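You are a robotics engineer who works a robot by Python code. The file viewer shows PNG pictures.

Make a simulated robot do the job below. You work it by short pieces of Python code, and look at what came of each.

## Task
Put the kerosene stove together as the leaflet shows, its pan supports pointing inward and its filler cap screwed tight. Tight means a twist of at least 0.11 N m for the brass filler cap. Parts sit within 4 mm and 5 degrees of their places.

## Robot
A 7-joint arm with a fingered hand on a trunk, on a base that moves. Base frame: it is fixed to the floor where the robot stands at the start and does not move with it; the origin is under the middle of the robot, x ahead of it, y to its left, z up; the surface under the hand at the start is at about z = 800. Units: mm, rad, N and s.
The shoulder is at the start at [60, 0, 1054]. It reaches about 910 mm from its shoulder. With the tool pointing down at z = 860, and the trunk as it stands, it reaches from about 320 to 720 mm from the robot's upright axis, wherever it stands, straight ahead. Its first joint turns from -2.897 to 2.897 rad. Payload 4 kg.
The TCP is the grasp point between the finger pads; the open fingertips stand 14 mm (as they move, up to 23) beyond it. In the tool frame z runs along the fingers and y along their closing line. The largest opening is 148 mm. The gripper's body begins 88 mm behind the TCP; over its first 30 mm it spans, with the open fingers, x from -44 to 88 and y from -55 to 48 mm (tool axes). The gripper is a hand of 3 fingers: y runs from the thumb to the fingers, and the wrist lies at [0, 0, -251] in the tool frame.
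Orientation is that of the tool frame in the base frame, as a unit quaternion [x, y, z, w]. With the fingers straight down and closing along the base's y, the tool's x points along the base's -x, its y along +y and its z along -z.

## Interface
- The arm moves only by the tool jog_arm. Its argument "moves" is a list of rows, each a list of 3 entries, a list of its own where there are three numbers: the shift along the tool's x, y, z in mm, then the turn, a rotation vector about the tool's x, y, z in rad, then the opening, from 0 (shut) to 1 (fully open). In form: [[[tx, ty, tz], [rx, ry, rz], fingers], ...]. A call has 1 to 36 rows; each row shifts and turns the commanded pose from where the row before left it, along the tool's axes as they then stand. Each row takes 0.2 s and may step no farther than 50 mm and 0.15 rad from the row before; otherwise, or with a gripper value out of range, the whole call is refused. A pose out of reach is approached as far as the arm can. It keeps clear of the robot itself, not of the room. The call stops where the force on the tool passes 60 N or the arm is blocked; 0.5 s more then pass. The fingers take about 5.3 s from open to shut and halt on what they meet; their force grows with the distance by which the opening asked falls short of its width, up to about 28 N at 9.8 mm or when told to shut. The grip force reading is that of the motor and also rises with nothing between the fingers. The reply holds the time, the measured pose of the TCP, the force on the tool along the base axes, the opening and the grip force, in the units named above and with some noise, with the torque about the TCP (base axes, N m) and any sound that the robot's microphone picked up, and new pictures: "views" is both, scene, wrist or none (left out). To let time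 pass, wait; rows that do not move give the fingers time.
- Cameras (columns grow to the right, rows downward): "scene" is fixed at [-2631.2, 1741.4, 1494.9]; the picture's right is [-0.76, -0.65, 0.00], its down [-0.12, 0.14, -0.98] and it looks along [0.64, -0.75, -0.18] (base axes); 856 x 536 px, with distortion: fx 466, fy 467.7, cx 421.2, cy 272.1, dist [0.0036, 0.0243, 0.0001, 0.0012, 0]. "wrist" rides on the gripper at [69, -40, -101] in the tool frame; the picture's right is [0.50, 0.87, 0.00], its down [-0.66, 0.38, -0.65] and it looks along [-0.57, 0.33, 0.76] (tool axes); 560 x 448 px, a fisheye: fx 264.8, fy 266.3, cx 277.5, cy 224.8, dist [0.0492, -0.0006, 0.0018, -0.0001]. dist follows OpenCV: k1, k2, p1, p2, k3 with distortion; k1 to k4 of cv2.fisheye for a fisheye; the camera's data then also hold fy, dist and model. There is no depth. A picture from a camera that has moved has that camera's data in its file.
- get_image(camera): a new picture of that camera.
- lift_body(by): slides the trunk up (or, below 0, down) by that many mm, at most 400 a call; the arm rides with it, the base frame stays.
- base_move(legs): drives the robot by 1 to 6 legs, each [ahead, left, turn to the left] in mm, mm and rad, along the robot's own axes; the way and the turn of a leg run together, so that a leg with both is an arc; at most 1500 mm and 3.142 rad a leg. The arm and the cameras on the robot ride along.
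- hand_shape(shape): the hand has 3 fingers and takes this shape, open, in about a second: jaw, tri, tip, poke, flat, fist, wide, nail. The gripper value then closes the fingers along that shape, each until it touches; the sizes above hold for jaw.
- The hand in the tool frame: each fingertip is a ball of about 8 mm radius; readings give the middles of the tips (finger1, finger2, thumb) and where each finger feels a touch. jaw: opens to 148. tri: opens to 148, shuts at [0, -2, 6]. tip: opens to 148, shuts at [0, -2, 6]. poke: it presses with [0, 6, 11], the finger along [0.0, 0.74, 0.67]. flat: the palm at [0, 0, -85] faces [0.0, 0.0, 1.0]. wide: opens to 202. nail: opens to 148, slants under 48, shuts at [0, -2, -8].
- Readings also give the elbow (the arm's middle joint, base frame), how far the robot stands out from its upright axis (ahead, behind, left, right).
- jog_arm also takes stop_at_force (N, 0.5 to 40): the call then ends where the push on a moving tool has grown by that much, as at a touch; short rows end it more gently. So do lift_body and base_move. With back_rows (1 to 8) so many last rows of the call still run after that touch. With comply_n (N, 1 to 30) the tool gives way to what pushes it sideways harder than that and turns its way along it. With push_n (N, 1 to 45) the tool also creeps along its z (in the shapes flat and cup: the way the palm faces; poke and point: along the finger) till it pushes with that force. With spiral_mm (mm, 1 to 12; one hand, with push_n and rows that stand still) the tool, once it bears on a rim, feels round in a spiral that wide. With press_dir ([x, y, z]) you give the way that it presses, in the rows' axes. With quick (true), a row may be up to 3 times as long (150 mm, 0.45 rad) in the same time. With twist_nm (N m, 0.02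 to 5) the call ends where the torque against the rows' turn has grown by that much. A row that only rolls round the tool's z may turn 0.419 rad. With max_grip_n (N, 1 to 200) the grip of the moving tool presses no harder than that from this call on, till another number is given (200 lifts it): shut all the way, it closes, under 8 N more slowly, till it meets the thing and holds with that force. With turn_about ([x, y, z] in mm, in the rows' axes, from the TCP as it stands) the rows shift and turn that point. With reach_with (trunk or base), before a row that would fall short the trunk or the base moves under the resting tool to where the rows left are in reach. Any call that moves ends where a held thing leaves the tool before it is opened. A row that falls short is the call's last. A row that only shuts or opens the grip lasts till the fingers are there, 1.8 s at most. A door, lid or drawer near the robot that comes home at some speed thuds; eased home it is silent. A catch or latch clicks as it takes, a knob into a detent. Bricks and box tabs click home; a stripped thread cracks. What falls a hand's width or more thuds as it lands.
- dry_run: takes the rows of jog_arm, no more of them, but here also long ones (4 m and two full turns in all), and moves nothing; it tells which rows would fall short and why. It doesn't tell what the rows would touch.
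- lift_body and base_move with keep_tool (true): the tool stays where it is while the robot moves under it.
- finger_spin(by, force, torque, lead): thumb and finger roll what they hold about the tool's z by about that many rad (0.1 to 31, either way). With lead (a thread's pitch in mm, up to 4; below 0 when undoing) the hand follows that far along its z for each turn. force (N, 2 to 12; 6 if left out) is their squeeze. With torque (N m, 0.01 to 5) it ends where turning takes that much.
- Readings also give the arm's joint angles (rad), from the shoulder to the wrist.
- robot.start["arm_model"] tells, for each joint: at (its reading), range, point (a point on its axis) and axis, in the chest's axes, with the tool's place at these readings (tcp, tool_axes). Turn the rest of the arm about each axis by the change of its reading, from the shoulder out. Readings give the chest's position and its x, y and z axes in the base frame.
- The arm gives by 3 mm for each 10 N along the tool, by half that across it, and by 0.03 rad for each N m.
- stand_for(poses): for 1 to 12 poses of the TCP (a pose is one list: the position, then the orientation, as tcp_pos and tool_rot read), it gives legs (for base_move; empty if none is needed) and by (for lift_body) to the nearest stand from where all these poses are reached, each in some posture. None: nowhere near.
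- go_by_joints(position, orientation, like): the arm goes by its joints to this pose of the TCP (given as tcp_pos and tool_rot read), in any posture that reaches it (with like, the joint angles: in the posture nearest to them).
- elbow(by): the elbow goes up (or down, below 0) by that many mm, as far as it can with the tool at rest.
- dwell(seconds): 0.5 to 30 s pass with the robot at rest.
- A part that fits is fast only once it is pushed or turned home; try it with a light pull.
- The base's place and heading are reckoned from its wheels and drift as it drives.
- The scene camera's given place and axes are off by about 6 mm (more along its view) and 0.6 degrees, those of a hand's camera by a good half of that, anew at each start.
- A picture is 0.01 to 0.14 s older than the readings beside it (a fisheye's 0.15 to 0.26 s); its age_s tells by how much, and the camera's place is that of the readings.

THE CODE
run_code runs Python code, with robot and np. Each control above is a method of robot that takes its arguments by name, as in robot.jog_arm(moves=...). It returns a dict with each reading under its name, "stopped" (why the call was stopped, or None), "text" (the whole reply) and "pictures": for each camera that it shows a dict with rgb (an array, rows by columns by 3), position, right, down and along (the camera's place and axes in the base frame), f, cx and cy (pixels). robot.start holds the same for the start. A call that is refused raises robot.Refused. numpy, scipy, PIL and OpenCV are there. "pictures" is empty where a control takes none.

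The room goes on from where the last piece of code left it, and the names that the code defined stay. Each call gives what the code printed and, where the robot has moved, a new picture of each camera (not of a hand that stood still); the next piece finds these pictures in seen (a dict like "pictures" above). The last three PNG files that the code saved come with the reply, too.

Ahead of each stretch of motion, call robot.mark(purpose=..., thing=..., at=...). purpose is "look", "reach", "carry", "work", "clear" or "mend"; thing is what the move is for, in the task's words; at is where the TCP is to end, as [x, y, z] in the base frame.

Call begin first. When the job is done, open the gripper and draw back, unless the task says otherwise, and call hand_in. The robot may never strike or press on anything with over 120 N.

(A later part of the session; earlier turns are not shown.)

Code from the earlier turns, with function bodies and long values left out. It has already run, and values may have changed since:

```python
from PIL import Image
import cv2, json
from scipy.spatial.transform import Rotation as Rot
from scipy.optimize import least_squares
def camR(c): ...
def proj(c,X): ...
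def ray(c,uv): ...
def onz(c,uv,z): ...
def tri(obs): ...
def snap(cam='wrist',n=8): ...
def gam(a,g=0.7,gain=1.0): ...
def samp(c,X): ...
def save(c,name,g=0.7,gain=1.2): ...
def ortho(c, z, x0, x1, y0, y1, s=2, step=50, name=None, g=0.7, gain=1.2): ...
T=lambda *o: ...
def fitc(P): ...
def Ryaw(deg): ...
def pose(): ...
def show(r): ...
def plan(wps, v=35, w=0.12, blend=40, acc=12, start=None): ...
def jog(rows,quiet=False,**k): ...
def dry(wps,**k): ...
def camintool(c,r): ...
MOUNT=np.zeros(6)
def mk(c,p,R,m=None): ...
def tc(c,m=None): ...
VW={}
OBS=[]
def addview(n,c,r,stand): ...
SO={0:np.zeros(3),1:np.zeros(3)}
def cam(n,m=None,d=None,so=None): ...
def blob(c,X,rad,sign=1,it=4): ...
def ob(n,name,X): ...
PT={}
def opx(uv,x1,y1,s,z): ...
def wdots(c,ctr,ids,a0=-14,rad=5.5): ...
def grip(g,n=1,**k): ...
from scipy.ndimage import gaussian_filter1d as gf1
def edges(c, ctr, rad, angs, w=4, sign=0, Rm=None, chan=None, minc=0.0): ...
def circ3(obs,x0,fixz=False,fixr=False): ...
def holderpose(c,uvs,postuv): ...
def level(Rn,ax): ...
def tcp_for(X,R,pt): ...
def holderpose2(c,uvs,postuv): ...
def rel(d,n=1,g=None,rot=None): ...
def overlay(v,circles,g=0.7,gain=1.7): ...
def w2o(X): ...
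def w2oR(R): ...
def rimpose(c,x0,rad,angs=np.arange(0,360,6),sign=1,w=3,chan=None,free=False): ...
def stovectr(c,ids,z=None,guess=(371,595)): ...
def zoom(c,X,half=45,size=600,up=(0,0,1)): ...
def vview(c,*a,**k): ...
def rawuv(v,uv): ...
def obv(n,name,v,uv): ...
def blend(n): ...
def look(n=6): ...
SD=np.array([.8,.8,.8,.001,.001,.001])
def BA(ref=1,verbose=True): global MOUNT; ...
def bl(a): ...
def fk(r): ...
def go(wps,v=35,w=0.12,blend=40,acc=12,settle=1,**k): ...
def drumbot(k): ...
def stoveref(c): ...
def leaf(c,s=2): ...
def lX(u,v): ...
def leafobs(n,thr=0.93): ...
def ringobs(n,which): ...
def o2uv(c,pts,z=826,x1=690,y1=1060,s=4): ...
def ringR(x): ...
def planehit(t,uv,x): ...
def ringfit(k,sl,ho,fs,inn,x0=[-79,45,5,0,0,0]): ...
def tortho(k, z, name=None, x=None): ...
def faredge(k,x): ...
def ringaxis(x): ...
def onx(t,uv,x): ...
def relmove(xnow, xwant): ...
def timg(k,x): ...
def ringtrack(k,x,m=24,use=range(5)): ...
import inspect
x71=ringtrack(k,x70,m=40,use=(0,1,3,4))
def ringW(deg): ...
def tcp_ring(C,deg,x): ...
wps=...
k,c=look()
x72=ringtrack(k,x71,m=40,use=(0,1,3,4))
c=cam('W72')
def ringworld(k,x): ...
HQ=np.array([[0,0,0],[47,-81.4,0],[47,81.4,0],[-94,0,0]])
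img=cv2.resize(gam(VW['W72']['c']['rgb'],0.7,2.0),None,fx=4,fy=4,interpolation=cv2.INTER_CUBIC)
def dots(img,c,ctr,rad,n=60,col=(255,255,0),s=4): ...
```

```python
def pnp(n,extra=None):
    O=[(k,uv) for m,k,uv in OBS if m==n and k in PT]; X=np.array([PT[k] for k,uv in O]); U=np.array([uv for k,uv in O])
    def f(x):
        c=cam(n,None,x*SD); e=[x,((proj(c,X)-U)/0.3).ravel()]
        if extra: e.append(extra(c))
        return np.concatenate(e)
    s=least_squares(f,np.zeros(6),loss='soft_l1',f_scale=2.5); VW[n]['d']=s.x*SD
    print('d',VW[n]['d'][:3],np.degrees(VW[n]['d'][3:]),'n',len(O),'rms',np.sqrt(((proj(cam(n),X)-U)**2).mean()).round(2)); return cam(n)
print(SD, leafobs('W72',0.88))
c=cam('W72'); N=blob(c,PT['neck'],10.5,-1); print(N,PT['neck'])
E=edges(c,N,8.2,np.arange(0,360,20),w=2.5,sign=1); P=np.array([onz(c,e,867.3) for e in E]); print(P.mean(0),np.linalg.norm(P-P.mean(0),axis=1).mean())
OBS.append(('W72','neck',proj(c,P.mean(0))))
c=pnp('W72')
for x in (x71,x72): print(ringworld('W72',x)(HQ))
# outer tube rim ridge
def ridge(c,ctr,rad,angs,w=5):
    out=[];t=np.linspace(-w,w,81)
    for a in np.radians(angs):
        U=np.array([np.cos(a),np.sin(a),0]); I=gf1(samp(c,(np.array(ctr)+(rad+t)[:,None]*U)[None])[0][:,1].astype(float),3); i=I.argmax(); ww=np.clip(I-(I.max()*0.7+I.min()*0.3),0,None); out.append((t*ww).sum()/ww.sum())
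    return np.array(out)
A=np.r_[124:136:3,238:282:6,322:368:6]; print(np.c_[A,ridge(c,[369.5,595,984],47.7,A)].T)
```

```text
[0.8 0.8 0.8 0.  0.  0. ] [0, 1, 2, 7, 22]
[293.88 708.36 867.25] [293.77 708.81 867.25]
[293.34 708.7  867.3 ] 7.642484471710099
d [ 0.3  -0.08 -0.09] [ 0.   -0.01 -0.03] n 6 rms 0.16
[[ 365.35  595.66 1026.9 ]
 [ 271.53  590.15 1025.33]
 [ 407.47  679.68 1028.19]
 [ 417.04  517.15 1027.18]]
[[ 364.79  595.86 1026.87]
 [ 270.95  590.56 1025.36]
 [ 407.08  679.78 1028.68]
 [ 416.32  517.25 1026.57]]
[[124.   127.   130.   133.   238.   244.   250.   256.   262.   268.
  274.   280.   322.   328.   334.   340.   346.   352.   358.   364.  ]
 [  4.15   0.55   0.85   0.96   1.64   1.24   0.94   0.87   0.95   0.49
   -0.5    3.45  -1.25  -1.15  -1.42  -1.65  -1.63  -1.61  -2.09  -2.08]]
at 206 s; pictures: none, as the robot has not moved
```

```python
PINS=np.array([[275.2,589.6],[410.8,679.8],[420.7,517.1]])
def ringstep(k,x,z,n):
    c=cam(k); H=ringworld(k,x)(HQ[1:]); G=np.c_[PINS,[z]*3]
    Q,_=Rot.align_vectors(G-G.mean(0),H-H.mean(0)); pn=G.mean(0)+Q.apply(c['p']-H.mean(0))
    print('holes-pins',(H-G).round(1).tolist(),'shift',pn-c['p'],'rot',np.degrees(Q.as_rotvec())); return pn-c['p'],Q.as_rotvec()
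xm=(x71+x72)/2
d,w=ringstep('W72',xm,1014.5,4)
r=jog(rel(d,4,rot=w)+rel([0,0,0],3))
def ringlook(x):
    k,c=look(); x=ringtrack(k,x,m=30,use=(0,1,3,4)); leafobs(k,0.88)
    N=blob(c,PT['neck'],10.5,-1); E=edges(c,N,7.7,np.arange(0,360,20),w=2.5,sign=1); P=np.array([onz(c,e,867.3) for e in E]); OBS.append((k,'neck',proj(c,P.mean(0)))); pnp(k)
    print(ringworld(k,x)(HQ[1:])-np.c_[PINS,[0]*3]); tortho(k,0,'a.png',x); return k,x
k,x73=ringlook(xm)
```

```text
holes-pins [[-4.0, 0.8, 10.8], [-3.5, -0.1, 13.9], [-4.0, 0.1, 12.4]] shift [  3.55  -0.41 -12.52] rot [-0.6   0.91  0.24]
t 207.6 pos [ 321.4  678.3 1017.6] yaw,ry,rx [-91.24  -1.19  -2.36] F [-0.5, 0.0, -3.4] M [0.21, 0.14, 0.01] gap 59.0 gf 27.1 STOP None
    {'mean force': [-0.27, -0.12, -3.07], 'fingertips': [[28.1, 17.1, 5.3], [-39.0, 22.5, 6.0], [0.4, -31.4, 4.0]], 'touch': [[23.2, 17.6, 4.9], [-36.1, 22.4, 5.8], [-3.9, -28.6, 4.7]], 'joint angles': [-0.178, -0.066, -0.056, 2.138, -0.054, 1.052, 0.168], "joints allow a turn about the tool's z of": [2.793, -3.142], 'robot x, y, heading': [-56.8, 648.9, -0.005]}
W73
[-82.47  48.47   8.23] [ 0.89  2.15 -4.54] [0.94, 0.55, 0.74, 0.86] 0.0 tops [6.01, 3.72, 4.19]
d [-0.13 -0.15 -0.71] [ 0.   -0.01 -0.05] n 6 rms 0.2
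[[  -0.41    0.17 1013.63]
 [   0.11   -0.73 1014.  ]
 [  -0.52   -0.58 1014.46]]
at 208 s; pictures: scene, wrist, a.png
```

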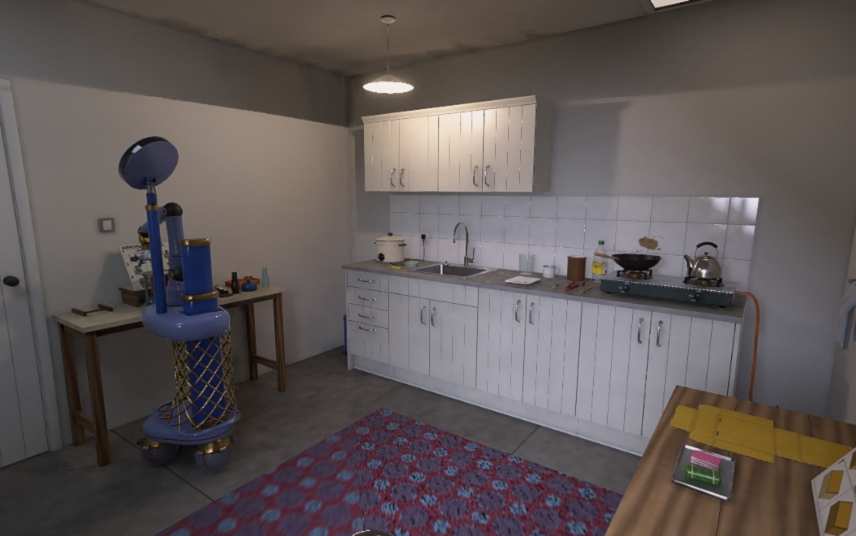

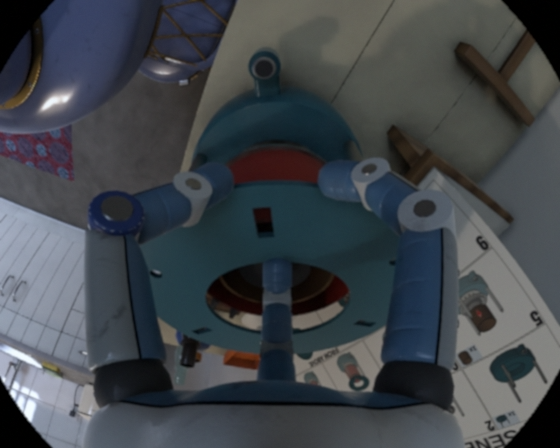

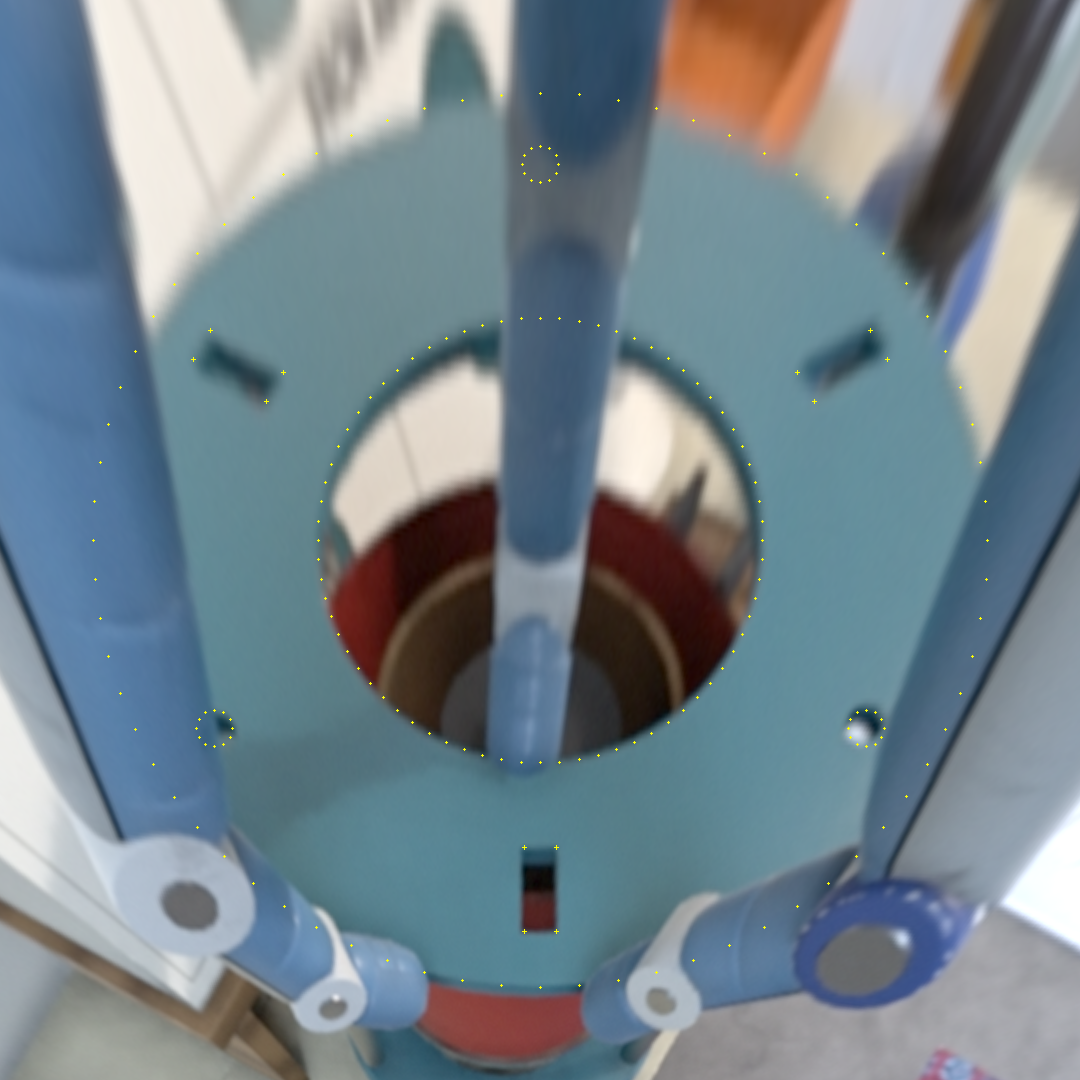

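```python
d,w=ringstep('W73',xm,1007.0,4)
r=jog(rel(d,5)+rel([0,0,0],4))
k,c=look(); tortho(k,0,'a.png',xm); print(ringworld(k,xm)(HQ[1:])-np.c_[PINS,[0]*3])
Image.fromarray(cv2.resize(gam(VW[k]['c']['rgb'],0.7,2.0)[170:370,130:420],None,fx=4,fy=4,interpolation=cv2.INTER_CUBIC)).save('b.png')
```

```text
holes-pins [[-0.1, 0.2, 7.2], [0.4, -0.6, 6.6], [-0.1, -0.5, 7.3]] shift [-0.42  0.06 -6.75] rot [ 0.25 -0.11  0.25]
t 209.9 pos [ 320.9  677.6 1012.4] yaw,ry,rx [-91.32  -1.19  -2.36] F [-1.6, 2.5, -2.2] M [0.2, 0.14, 0.03] gap 58.8 gf 26.9 STOP None
    {'mean force': [-1.4, 2.2, -1.94], 'fingertips': [[28.1, 17.1, 5.3], [-39.0, 22.5, 6.0], [0.4, -32.1, 4.3]], 'touch': [[23.0, 17.5, 4.8], [-35.2, 21.0, 6.0], [-4.1, -27.2, 4.1]], 'joint angles': [-0.178, -0.059, -0.056, 2.152, -0.054, 1.031, 0.169], "joints allow a turn about the tool's z of": [2.793, -3.142], 'robot x, y, heading': [-56.8, 648.9, -0.005]}
W74
[[   0.1    -0.01 1008.99]
 [   0.6    -0.86 1008.29]
 [   0.03   -0.7  1009.3 ]]
at 210 s; pictures: scene, wrist, a.png, b.png
```

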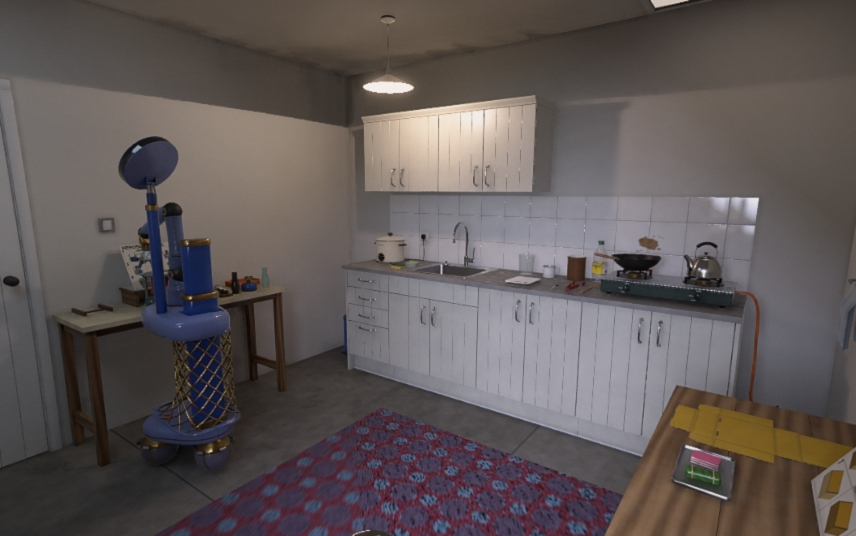

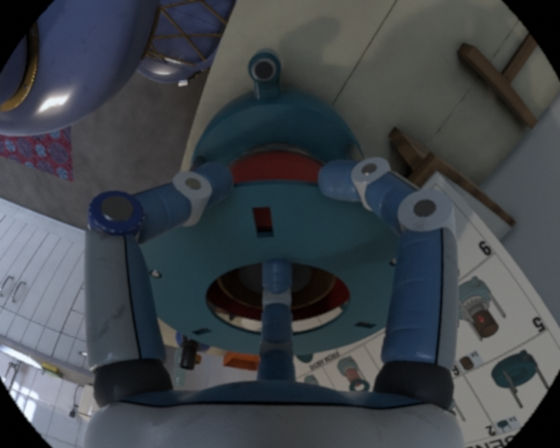

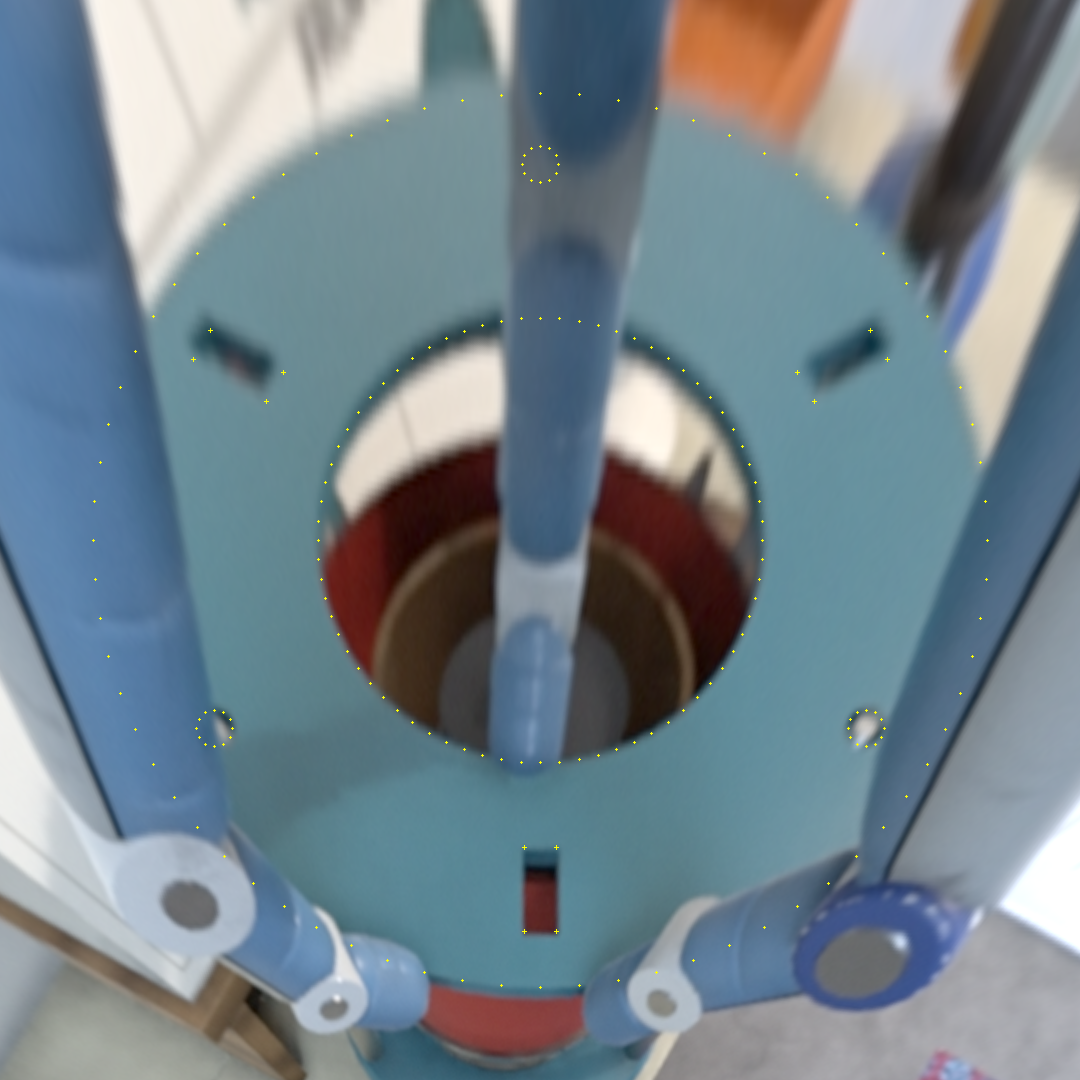

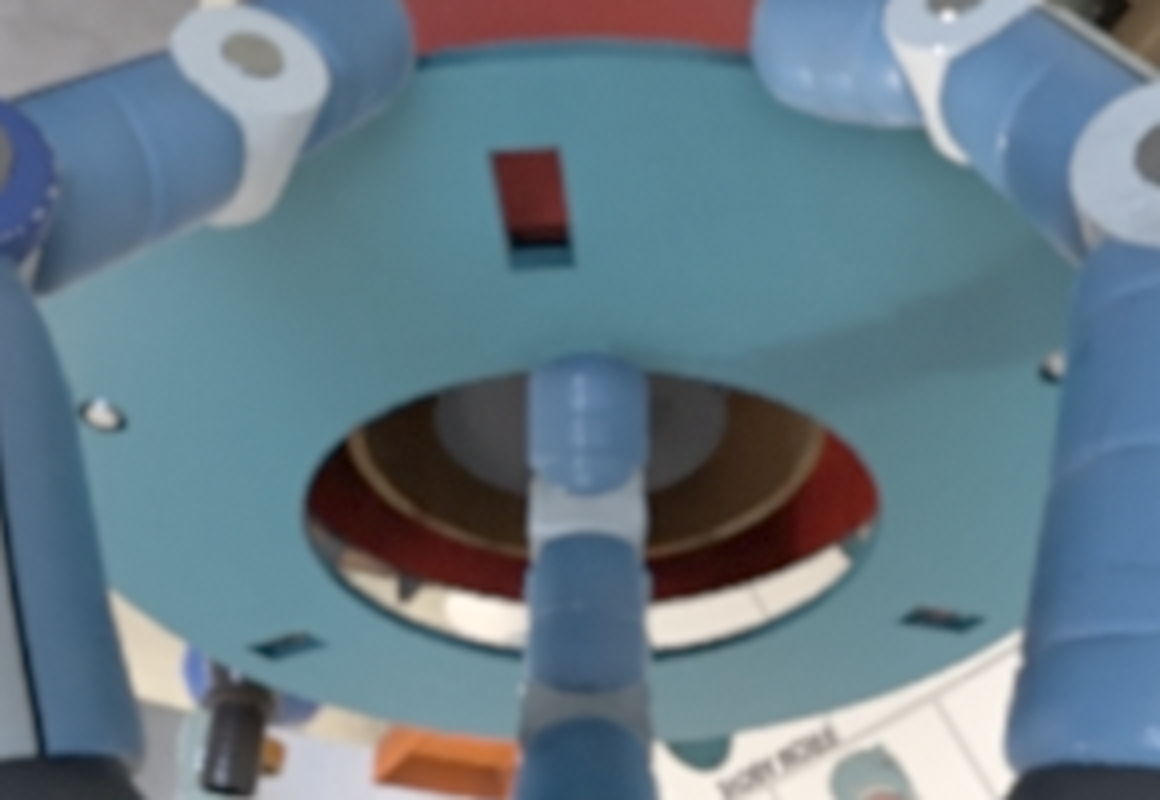

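```python
r=jog(rel([-0.6,1.0,-1.5],2)+rel([0,0,-3.5],3)+rel([0,0,0],4))
k,c=look(); x75=ringtrack(k,xm,m=30,use=(0,3,4)); tortho(k,0,'a.png',xm); print(ringworld(k,xm)(HQ[1:])-np.c_[PINS,[0]*3])
Image.fromarray(cv2.resize(gam(VW[k]['c']['rgb'],0.7,2.0)[170:370,130:420],None,fx=4,fy=4,interpolation=cv2.INTER_CUBIC)).save('b.png')
```

```text
t 212.2 pos [ 320.6  677.7 1006.7] yaw,ry,rx [-91.32  -1.19  -2.36] F [-0.5, 0.5, -1.6] M [0.26, 0.12, 0.01] gap 58.8 gf 26.6 STOP None
    {'mean force': [-0.7, 0.43, -2.16], 'fingertips': [[28.1, 17.1, 5.3], [-39.0, 22.5, 6.0], [0.4, -32.1, 4.3]], 'touch': [[23.2, 17.8, 5.2], [-35.3, 20.8, 6.5], [-4.6, -28.2, 4.1]], 'joint angles': [-0.178, -0.054, -0.054, 2.161, -0.054, 1.018, 0.173], "joints allow a turn about the tool's z of": [2.793, -3.142], 'robot x, y, heading': [-56.8, 648.9, -0.005]}
W75
[-82.47  48.5    8.24] [ 1.09  2.02 -4.56] [0.95, 0.77, 0.86] 0.0 tops [6.02, 3.88, 4.06]
[[  -0.12    0.48 1003.28]
 [   0.28   -0.25 1002.57]
 [  -0.13   -0.08 1003.51]]
at 212 s; pictures: scene, wrist, a.png, b.png
```

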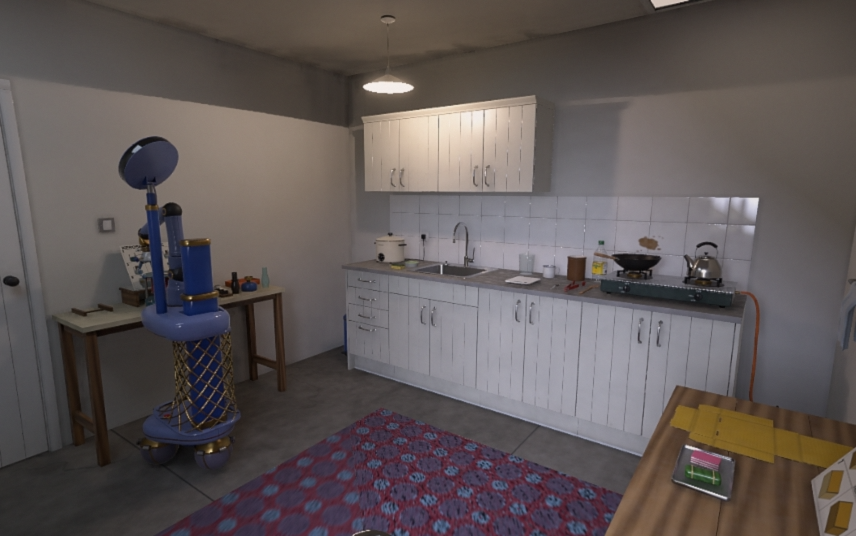

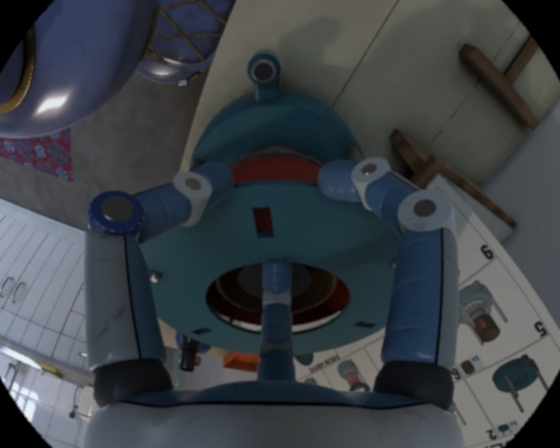

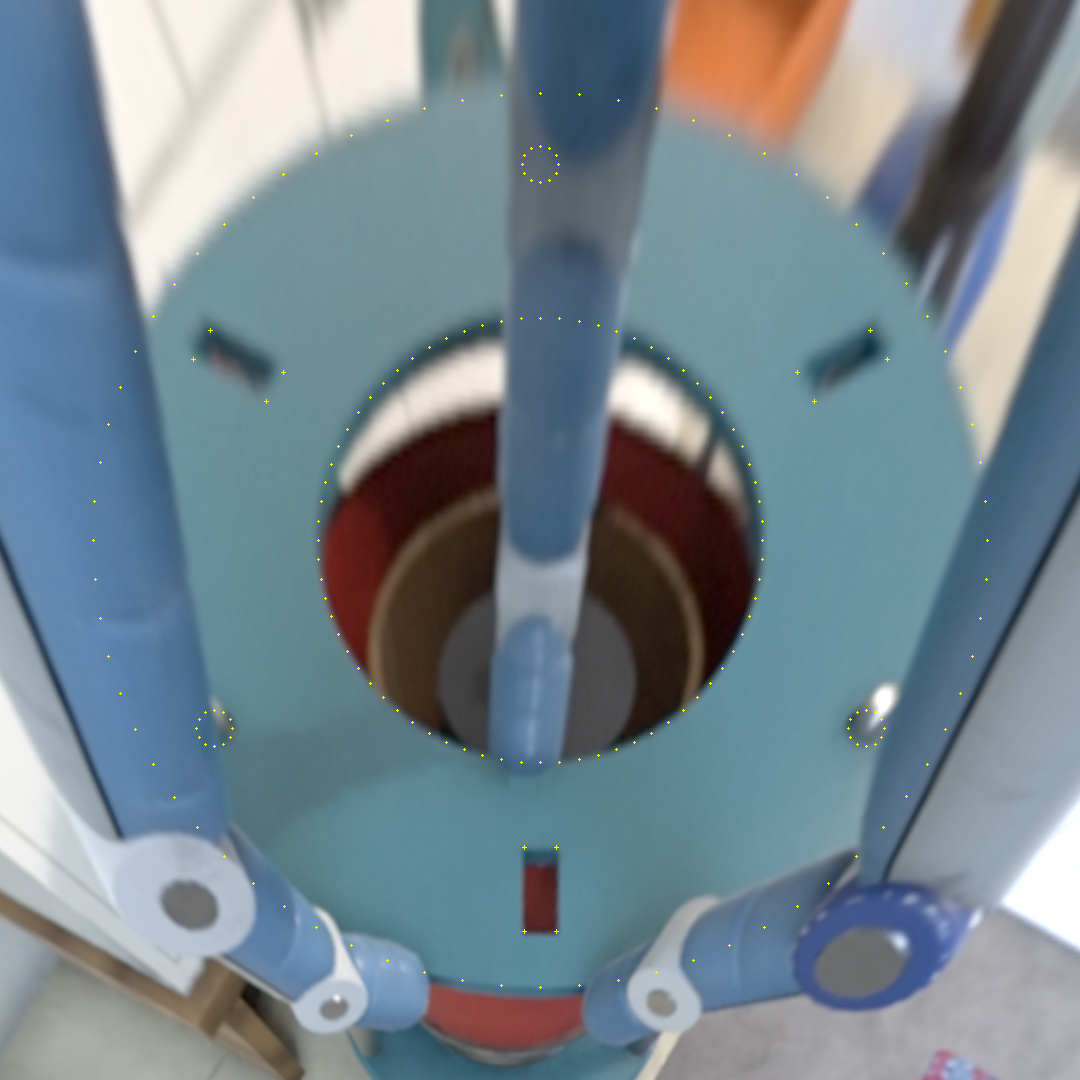

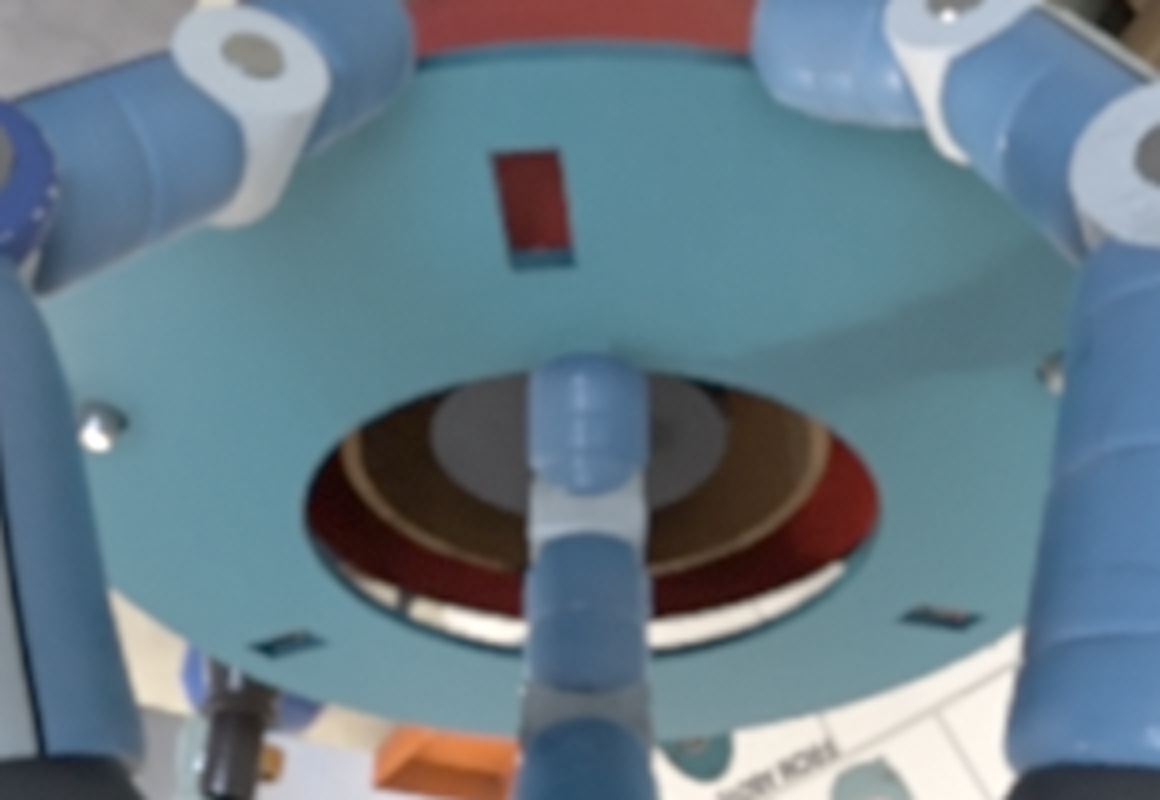

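```python
r=jog(rel([0,0.2,-1.8],2)+rel([0,0,0],3))
robot.mark(purpose='clear',thing='top ring',at=[320,660,1080])
r=jog([[[0,0,0],[0,0,0],0.58]]*2+[[[0,0,0],[0,0,0],0.58]]*2)
k,c=look()
Image.fromarray(cv2.resize(gam(VW[k]['c']['rgb'],0.7,2.0)[150:370,110:440],None,fx=4,fy=4,interpolation=cv2.INTER_CUBIC)).save('b.png')
for n in VW:
    c=cam(n); X=np.array([405,235,835.]); u=proj(c,X); print(n,c['position'].round(),u.round(),np.linalg.norm(c['position']-X).round())
```

```text
t 213.7 pos [ 321.1  679.1 1006.4] yaw,ry,rx [-91.17  -1.43  -2.61] F [-0.1, 0.4, 2.1] M [0.1, 0.06, -0.01] gap 58.8 gf 27.7 STOP None
    {'mean force': [-0.33, 0.05, 1.74], 'fingertips': [[28.1, 17.1, 5.3], [-39.0, 22.5, 6.0], [0.4, -32.1, 4.3]], 'touch': [[22.6, 17.4, 5.2], [-35.0, 20.9, 6.7], [-4.5, -27.5, 3.8]], 'joint angles': [-0.18, -0.052, -0.052, 2.166, -0.059, 1.011, 0.178], "joints allow a turn about the tool's z of": [2.793, -3.142], 'robot x, y, heading': [-56.8, 648.9, -0.005]}
t 216.4 pos [ 321.1  679.2 1006.8] yaw,ry,rx [-91.25  -1.59  -2.61] F [0.0, -0.2, -0.1] M [-0.02, -0.03, -0.01] gap 85.6 gf 0.1 STOP None
    {'mean force': [-0.38, 0.1, 0.07], 'fingertips': [[44.1, 26.2, 5.8], [-44.6, 24.8, 6.4], [0.5, -50.1, 6.0]], 'joint angles': [-0.18, -0.056, -0.051, 2.166, -0.061, 1.011, 0.182], "joints allow a turn about the tool's z of": [2.793, -3.142], 'robot x, y, heading': [-56.8, 648.9, -0.005]}
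W76
W0 [ 327.  145. 1241.] [303. 104.] 423.0
W1 [ 228.  608. 1240.] [37. 55.] 579.0
W2 [ 268.  760. 1075.] [ -91. -102.] 593.0
W3 [270. 763. 985.] [-158. -106.] 565.0
W4 [ 339.  731. 1035.] [ -90. -158.] 539.0
W5 [341. 730. 984.] [-130. -171.] 521.0
W6 [340. 730. 985.] [-129. -170.] 521.0
W7 [ 335.  684. 1216.] [  35. -116.] 594.0
W8 [ 322.  532. 1055.] [-27. -82.] 378.0
W10 [ 301.  521. 1160.] [47. 30.] 445.0
W11 [ 363.  263. 1160.] [239.  50.] 329.0
W12 [ 555.  -74. 1091.] [-12. -47.] 429.0
W13 [548. -76. 965.] [-121.  -49.] 366.0
W14 [548. -76. 965.] [-121.  -50.] 366.0
W15 [ 345.  674. 1142.] [232. 287.] 540.0
W16 [ 343.  671. 1083.] [230. 312.] 506.0
W17 [ 343.  672. 1062.] [228. 323.] 496.0
W18 [ 343.  672. 1144.] [233. 286.] 539.0
W19 [ 269.  432. 1001.] [262. 290.] 292.0
W20 [269. 436. 936.] [258. 350.] 263.0
W21 [269. 436. 936.] [258. 350.] 263.0
W22 [267. 437. 925.] [258. 360.] 261.0
W23 [266. 438. 926.] [258. 361.] 262.0
W24 [267. 437. 964.] [260. 324.] 277.0
W25 [ 333.  669. 1122.] [216. 291.] 525.0
W26 [ 336.  670. 1096.] [212. 303.] 511.0
W27 [ 337.  669. 1143.] [216. 283.] 537.0
W28 [ 376.  461. 1045.] [195. 243.] 310.0
W29 [375. 460. 975.] [182. 293.] 267.0
W30 [376. 460. 973.] [181. 295.] 266.0
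W31 [ 285.  592. 1162.] [ 50. 139.] 499.0
W32 [ 288.  596. 1090.] [ 19. 160.] 457.0
W33 [ 288.  594. 1072.] [ 10. 168.] 446.0
W34 [ 288.  595. 1155.] [ 45. 140.] 495.0
W35 [ 247.  974. 1156.] [-47. 176.] 821.0
W36 [ 248.  976. 1021.] [-89. 213.] 780.0
W37 [ 248.  976. 1021.] [-89. 213.] 780.0
W38 [ 248.  976. 1021.] [-89. 213.] 780.0
W39 [245. 978. 976.] [-103.  228.] 773.0
W40 [246. 978. 978.] [-103.  229.] 773.0
W41 [ 285.  595. 1190.] [ 58. 129.] 520.0
W42 [ 286.  594. 1093.] [ 20. 158.] 458.0
W43 [ 286.  593. 1077.] [ 12. 164.] 448.0
W44 [ 285.  594. 1162.] [ 48. 137.] 500.0
W45 [383. 913. 976.] [-140.  154.] 692.0
W46 [381. 912. 932.] [-163.  173.] 684.0
W47 [379. 911. 930.] [-163.  175.] 683.0
W48 [380. 911. 930.] [-163.  174.] 683.0
W49 [380. 911. 930.] [-162.  174.] 684.0
W50 [383. 913. 932.] [-163.  172.] 685.0
W51 [382. 913. 932.] [-164.  172.] 685.0
W52 [383. 912. 947.] [-156.  166.] 687.0
W53 [383. 912. 947.] [-156.  166.] 687.0
W54 [376. 911. 970.] [-150.  158.] 690.0
W55 [386. 899. 927.] [-180.  138.] 671.0
W56 [387. 900. 927.] [-181.  138.] 671.0
W57 [382. 899. 955.] [-164.  131.] 675.0
W58 [381. 899. 930.] [-177.  141.] 671.0
W59 [495. 870. 961.] [-141. -268.] 653.0
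W60 [495. 868. 936.] [-174. -275.] 648.0
W61 [495. 870. 931.] [-167. -274.] 648.0
W62 [496. 870. 943.] [-156. -273.] 650.0
W63 [389. 914. 936.] [-156.  169.] 687.0
W64 [390. 914. 936.] [-157.  169.] 687.0
W65 [389. 914. 936.] [-157.  169.] 686.0
W66 [383. 914. 932.] [-162.  173.] 686.0
W67 [387. 916. 936.] [-157.  169.] 689.0
W68 [386. 916. 935.] [-158.  170.] 689.0
W69 [386. 915. 949.] [-151.  165.] 690.0
W70 [378. 916. 945.] [-154.  167.] 690.0
W71 [378. 916. 945.] [-154.  167.] 690.0
W72 [ 277.  754. 1128.] [214. 304.] 610.0
W73 [ 282.  755. 1114.] [214. 307.] 603.0
W74 [ 282.  755. 1109.] [214. 308.] 600.0
W75 [ 282.  756. 1103.] [213. 311.] 598.0
W76 [ 281.  757. 1102.] [213. 310.] 599.0
at 216 s; pictures: scene, wrist, b.png
```

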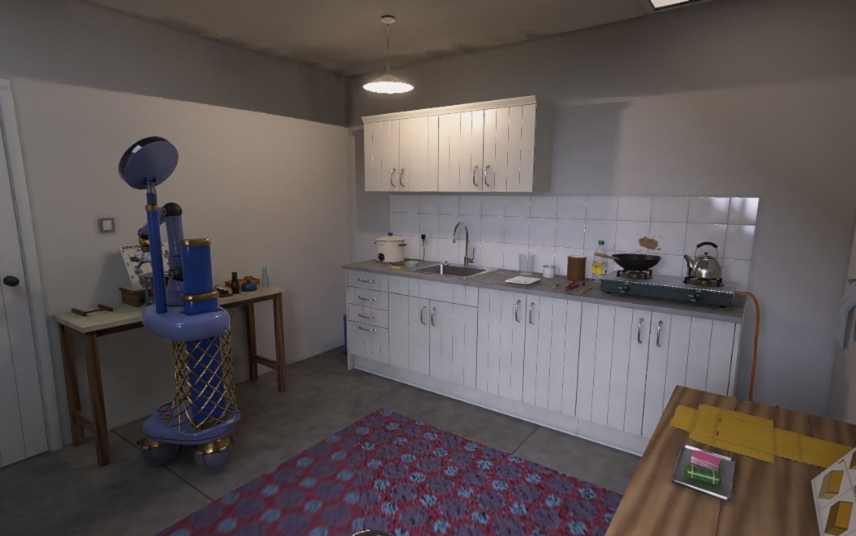

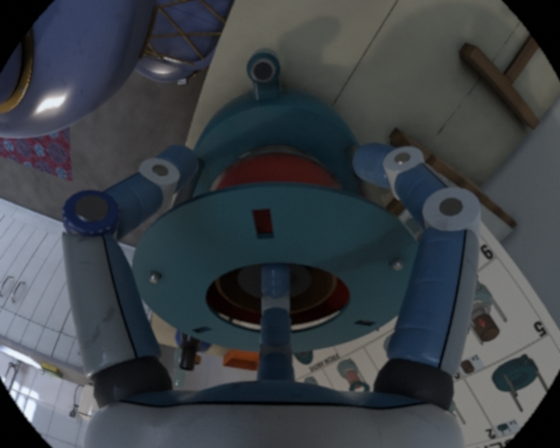

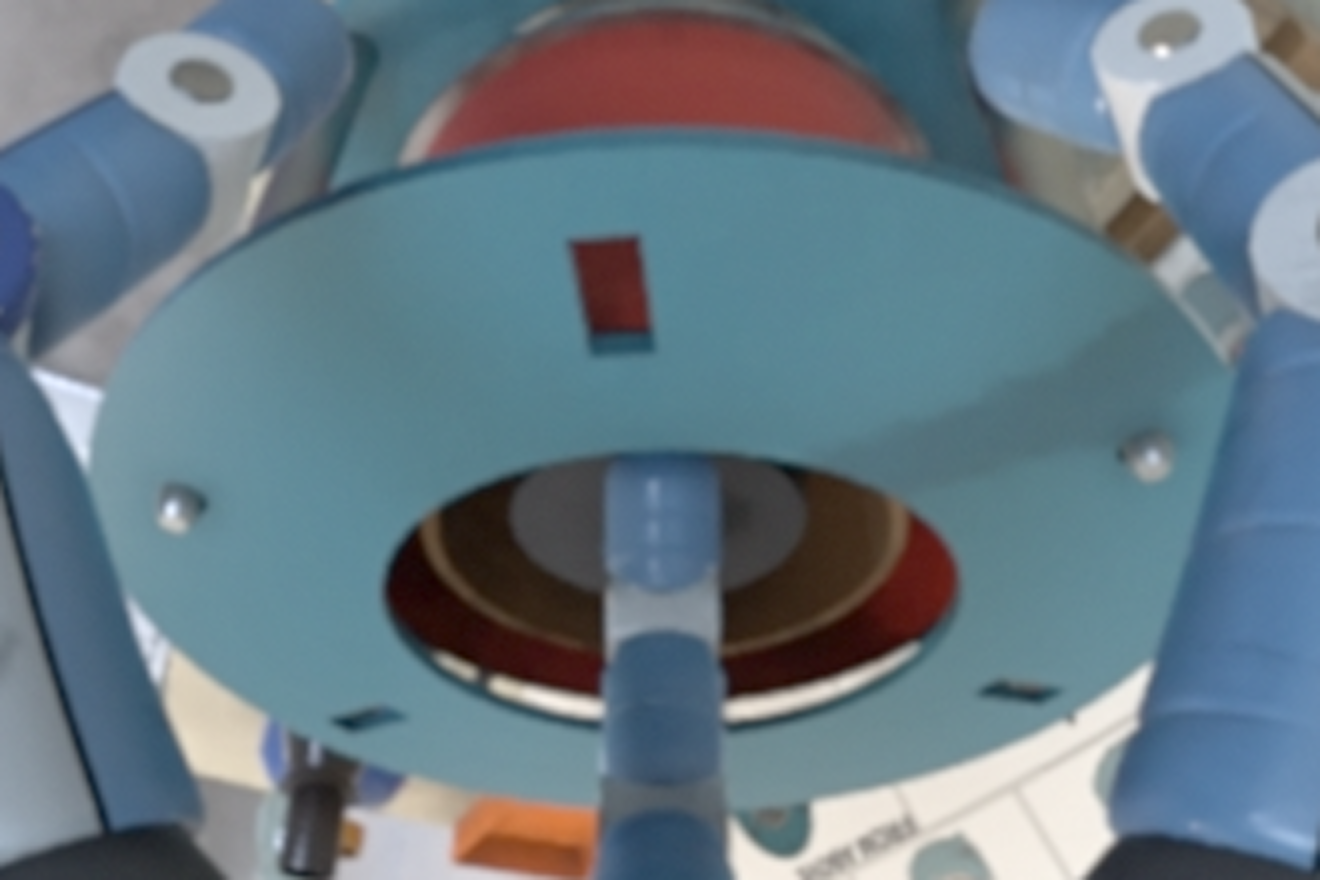

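```python
X=np.array([405,232,830.])
ims=[]
for n in ('W0','W11','W19','W22','W28','W12'):
    v=zoom(cam(n),X,95,520); a=gam(v['rgb'],0.6,2.2).copy(); cv2.putText(a,n,(5,20),0,0.6,(255,255,0),2); ims.append(a)
Image.fromarray(np.vstack([np.hstack(ims[:3]),np.hstack(ims[3:])])).save('a.png')
L=leaf(cam('W1')); print(L.shape,L.dtype)
import glob; print(glob.glob('*.png'))
```

```text
(616, 882, 3) float32
['a.png', 'c.png', 'b.png']
at 216 s; pictures: a.png
```

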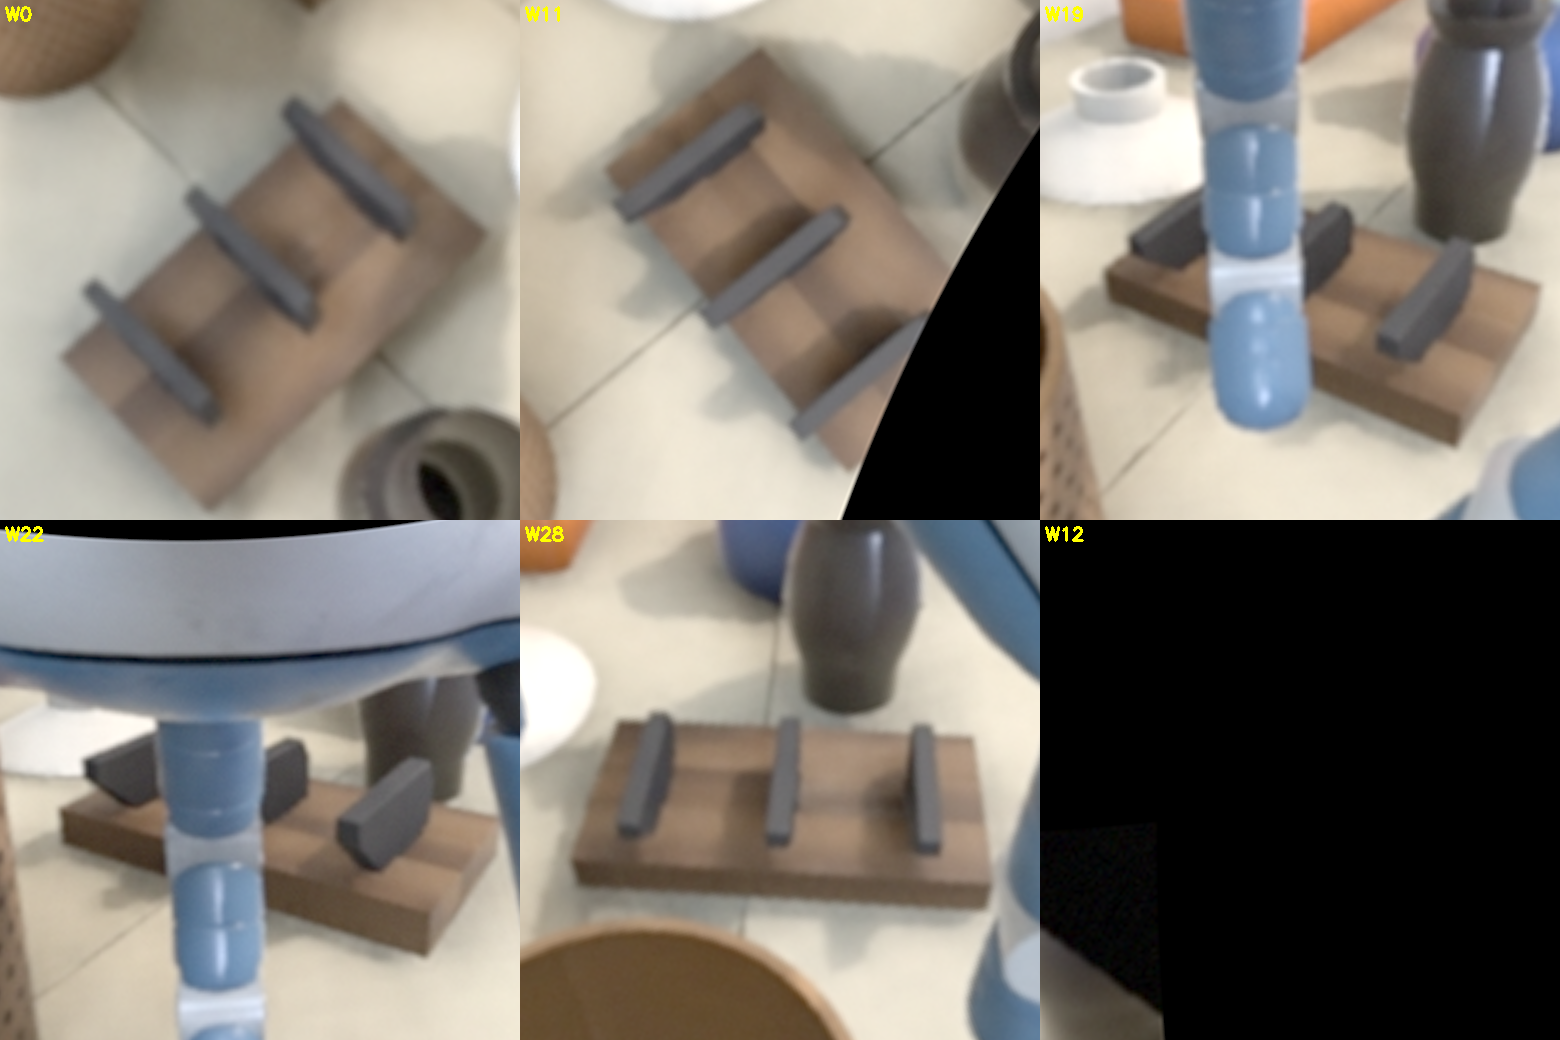

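```python
def side(c,P0,ang,u0=-55,u1=55,z0=795,z1=860,s=6,gain=3.0):
    d=np.array([np.cos(np.radians(ang)),np.sin(np.radians(ang)),0]); u,z=np.meshgrid(np.arange(u0,u1,1/s),np.arange(z1,z0,-1/s))
    a=gam(samp(c,np.array([P0[0],P0[1],0])+u[...,None]*d+z[...,None]*np.array([0,0,1.])),0.6,gain).copy()
    for uu in range(int(np.ceil(u0/10)*10),u1,10):
        for zz in range(int(np.ceil(z0/10)*10),z1,10): cv2.drawMarker(a,(int((uu-u0)*s),int((z1-zz)*s)),(0,255,0),0,5,1)
        cv2.putText(a,str(uu),(int((uu-u0)*s)-10,12),0,0.4,(255,255,0),1)
    for zz in range(int(np.ceil(z0/10)*10),z1,10): cv2.putText(a,str(zz),(0,int((z1-zz)*s)+4),0,0.4,(255,255,0),1)
    return a
Image.fromarray(np.hstack([ortho(cam(n),841,325,485,175,295,s=4,step=20,gain=2.2) for n in ('W11','W28','W22')])).save('a.png')
Image.fromarray(np.vstack([np.hstack([side(cam(n),(349,235),93.6) for n in ('W19','W22')]),np.hstack([side(cam(n),(451,240),93.6) for n in ('W0','W11')])])).save('b.png')
best=[]
for n in VW:
    c=cam(n); Xl=lX(440,480); u=proj(c,Xl)
    if 20<u[0]<540 and 20<u[1]<380: best.append((round(np.linalg.norm(c['position']-Xl)),n))
print(sorted(best))
Image.fromarray(gam(leaf(cam('W44'),3.5),0.8,1.5)).save('c.png')
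```

```text
[(222, 'W8'), (261, 'W17'), (270, 'W16'), (272, 'W33'), (275, 'W43'), (279, 'W26'), (281, 'W32'), (284, 'W42'), (295, 'W25'), (300, 'W10'), (303, 'W15'), (304, 'W18'), (306, 'W27'), (317, 'W34'), (323, 'W31'), (323, 'W44'), (342, 'W41'), (359, 'W11'), (363, 'W7'), (371, 'W75'), (372, 'W74'), (372, 'W76'), (375, 'W73'), (384, 'W72'), (419, 'W1'), (504, 'W0')]
at 216 s; pictures: a.png, b.png, c.png
```

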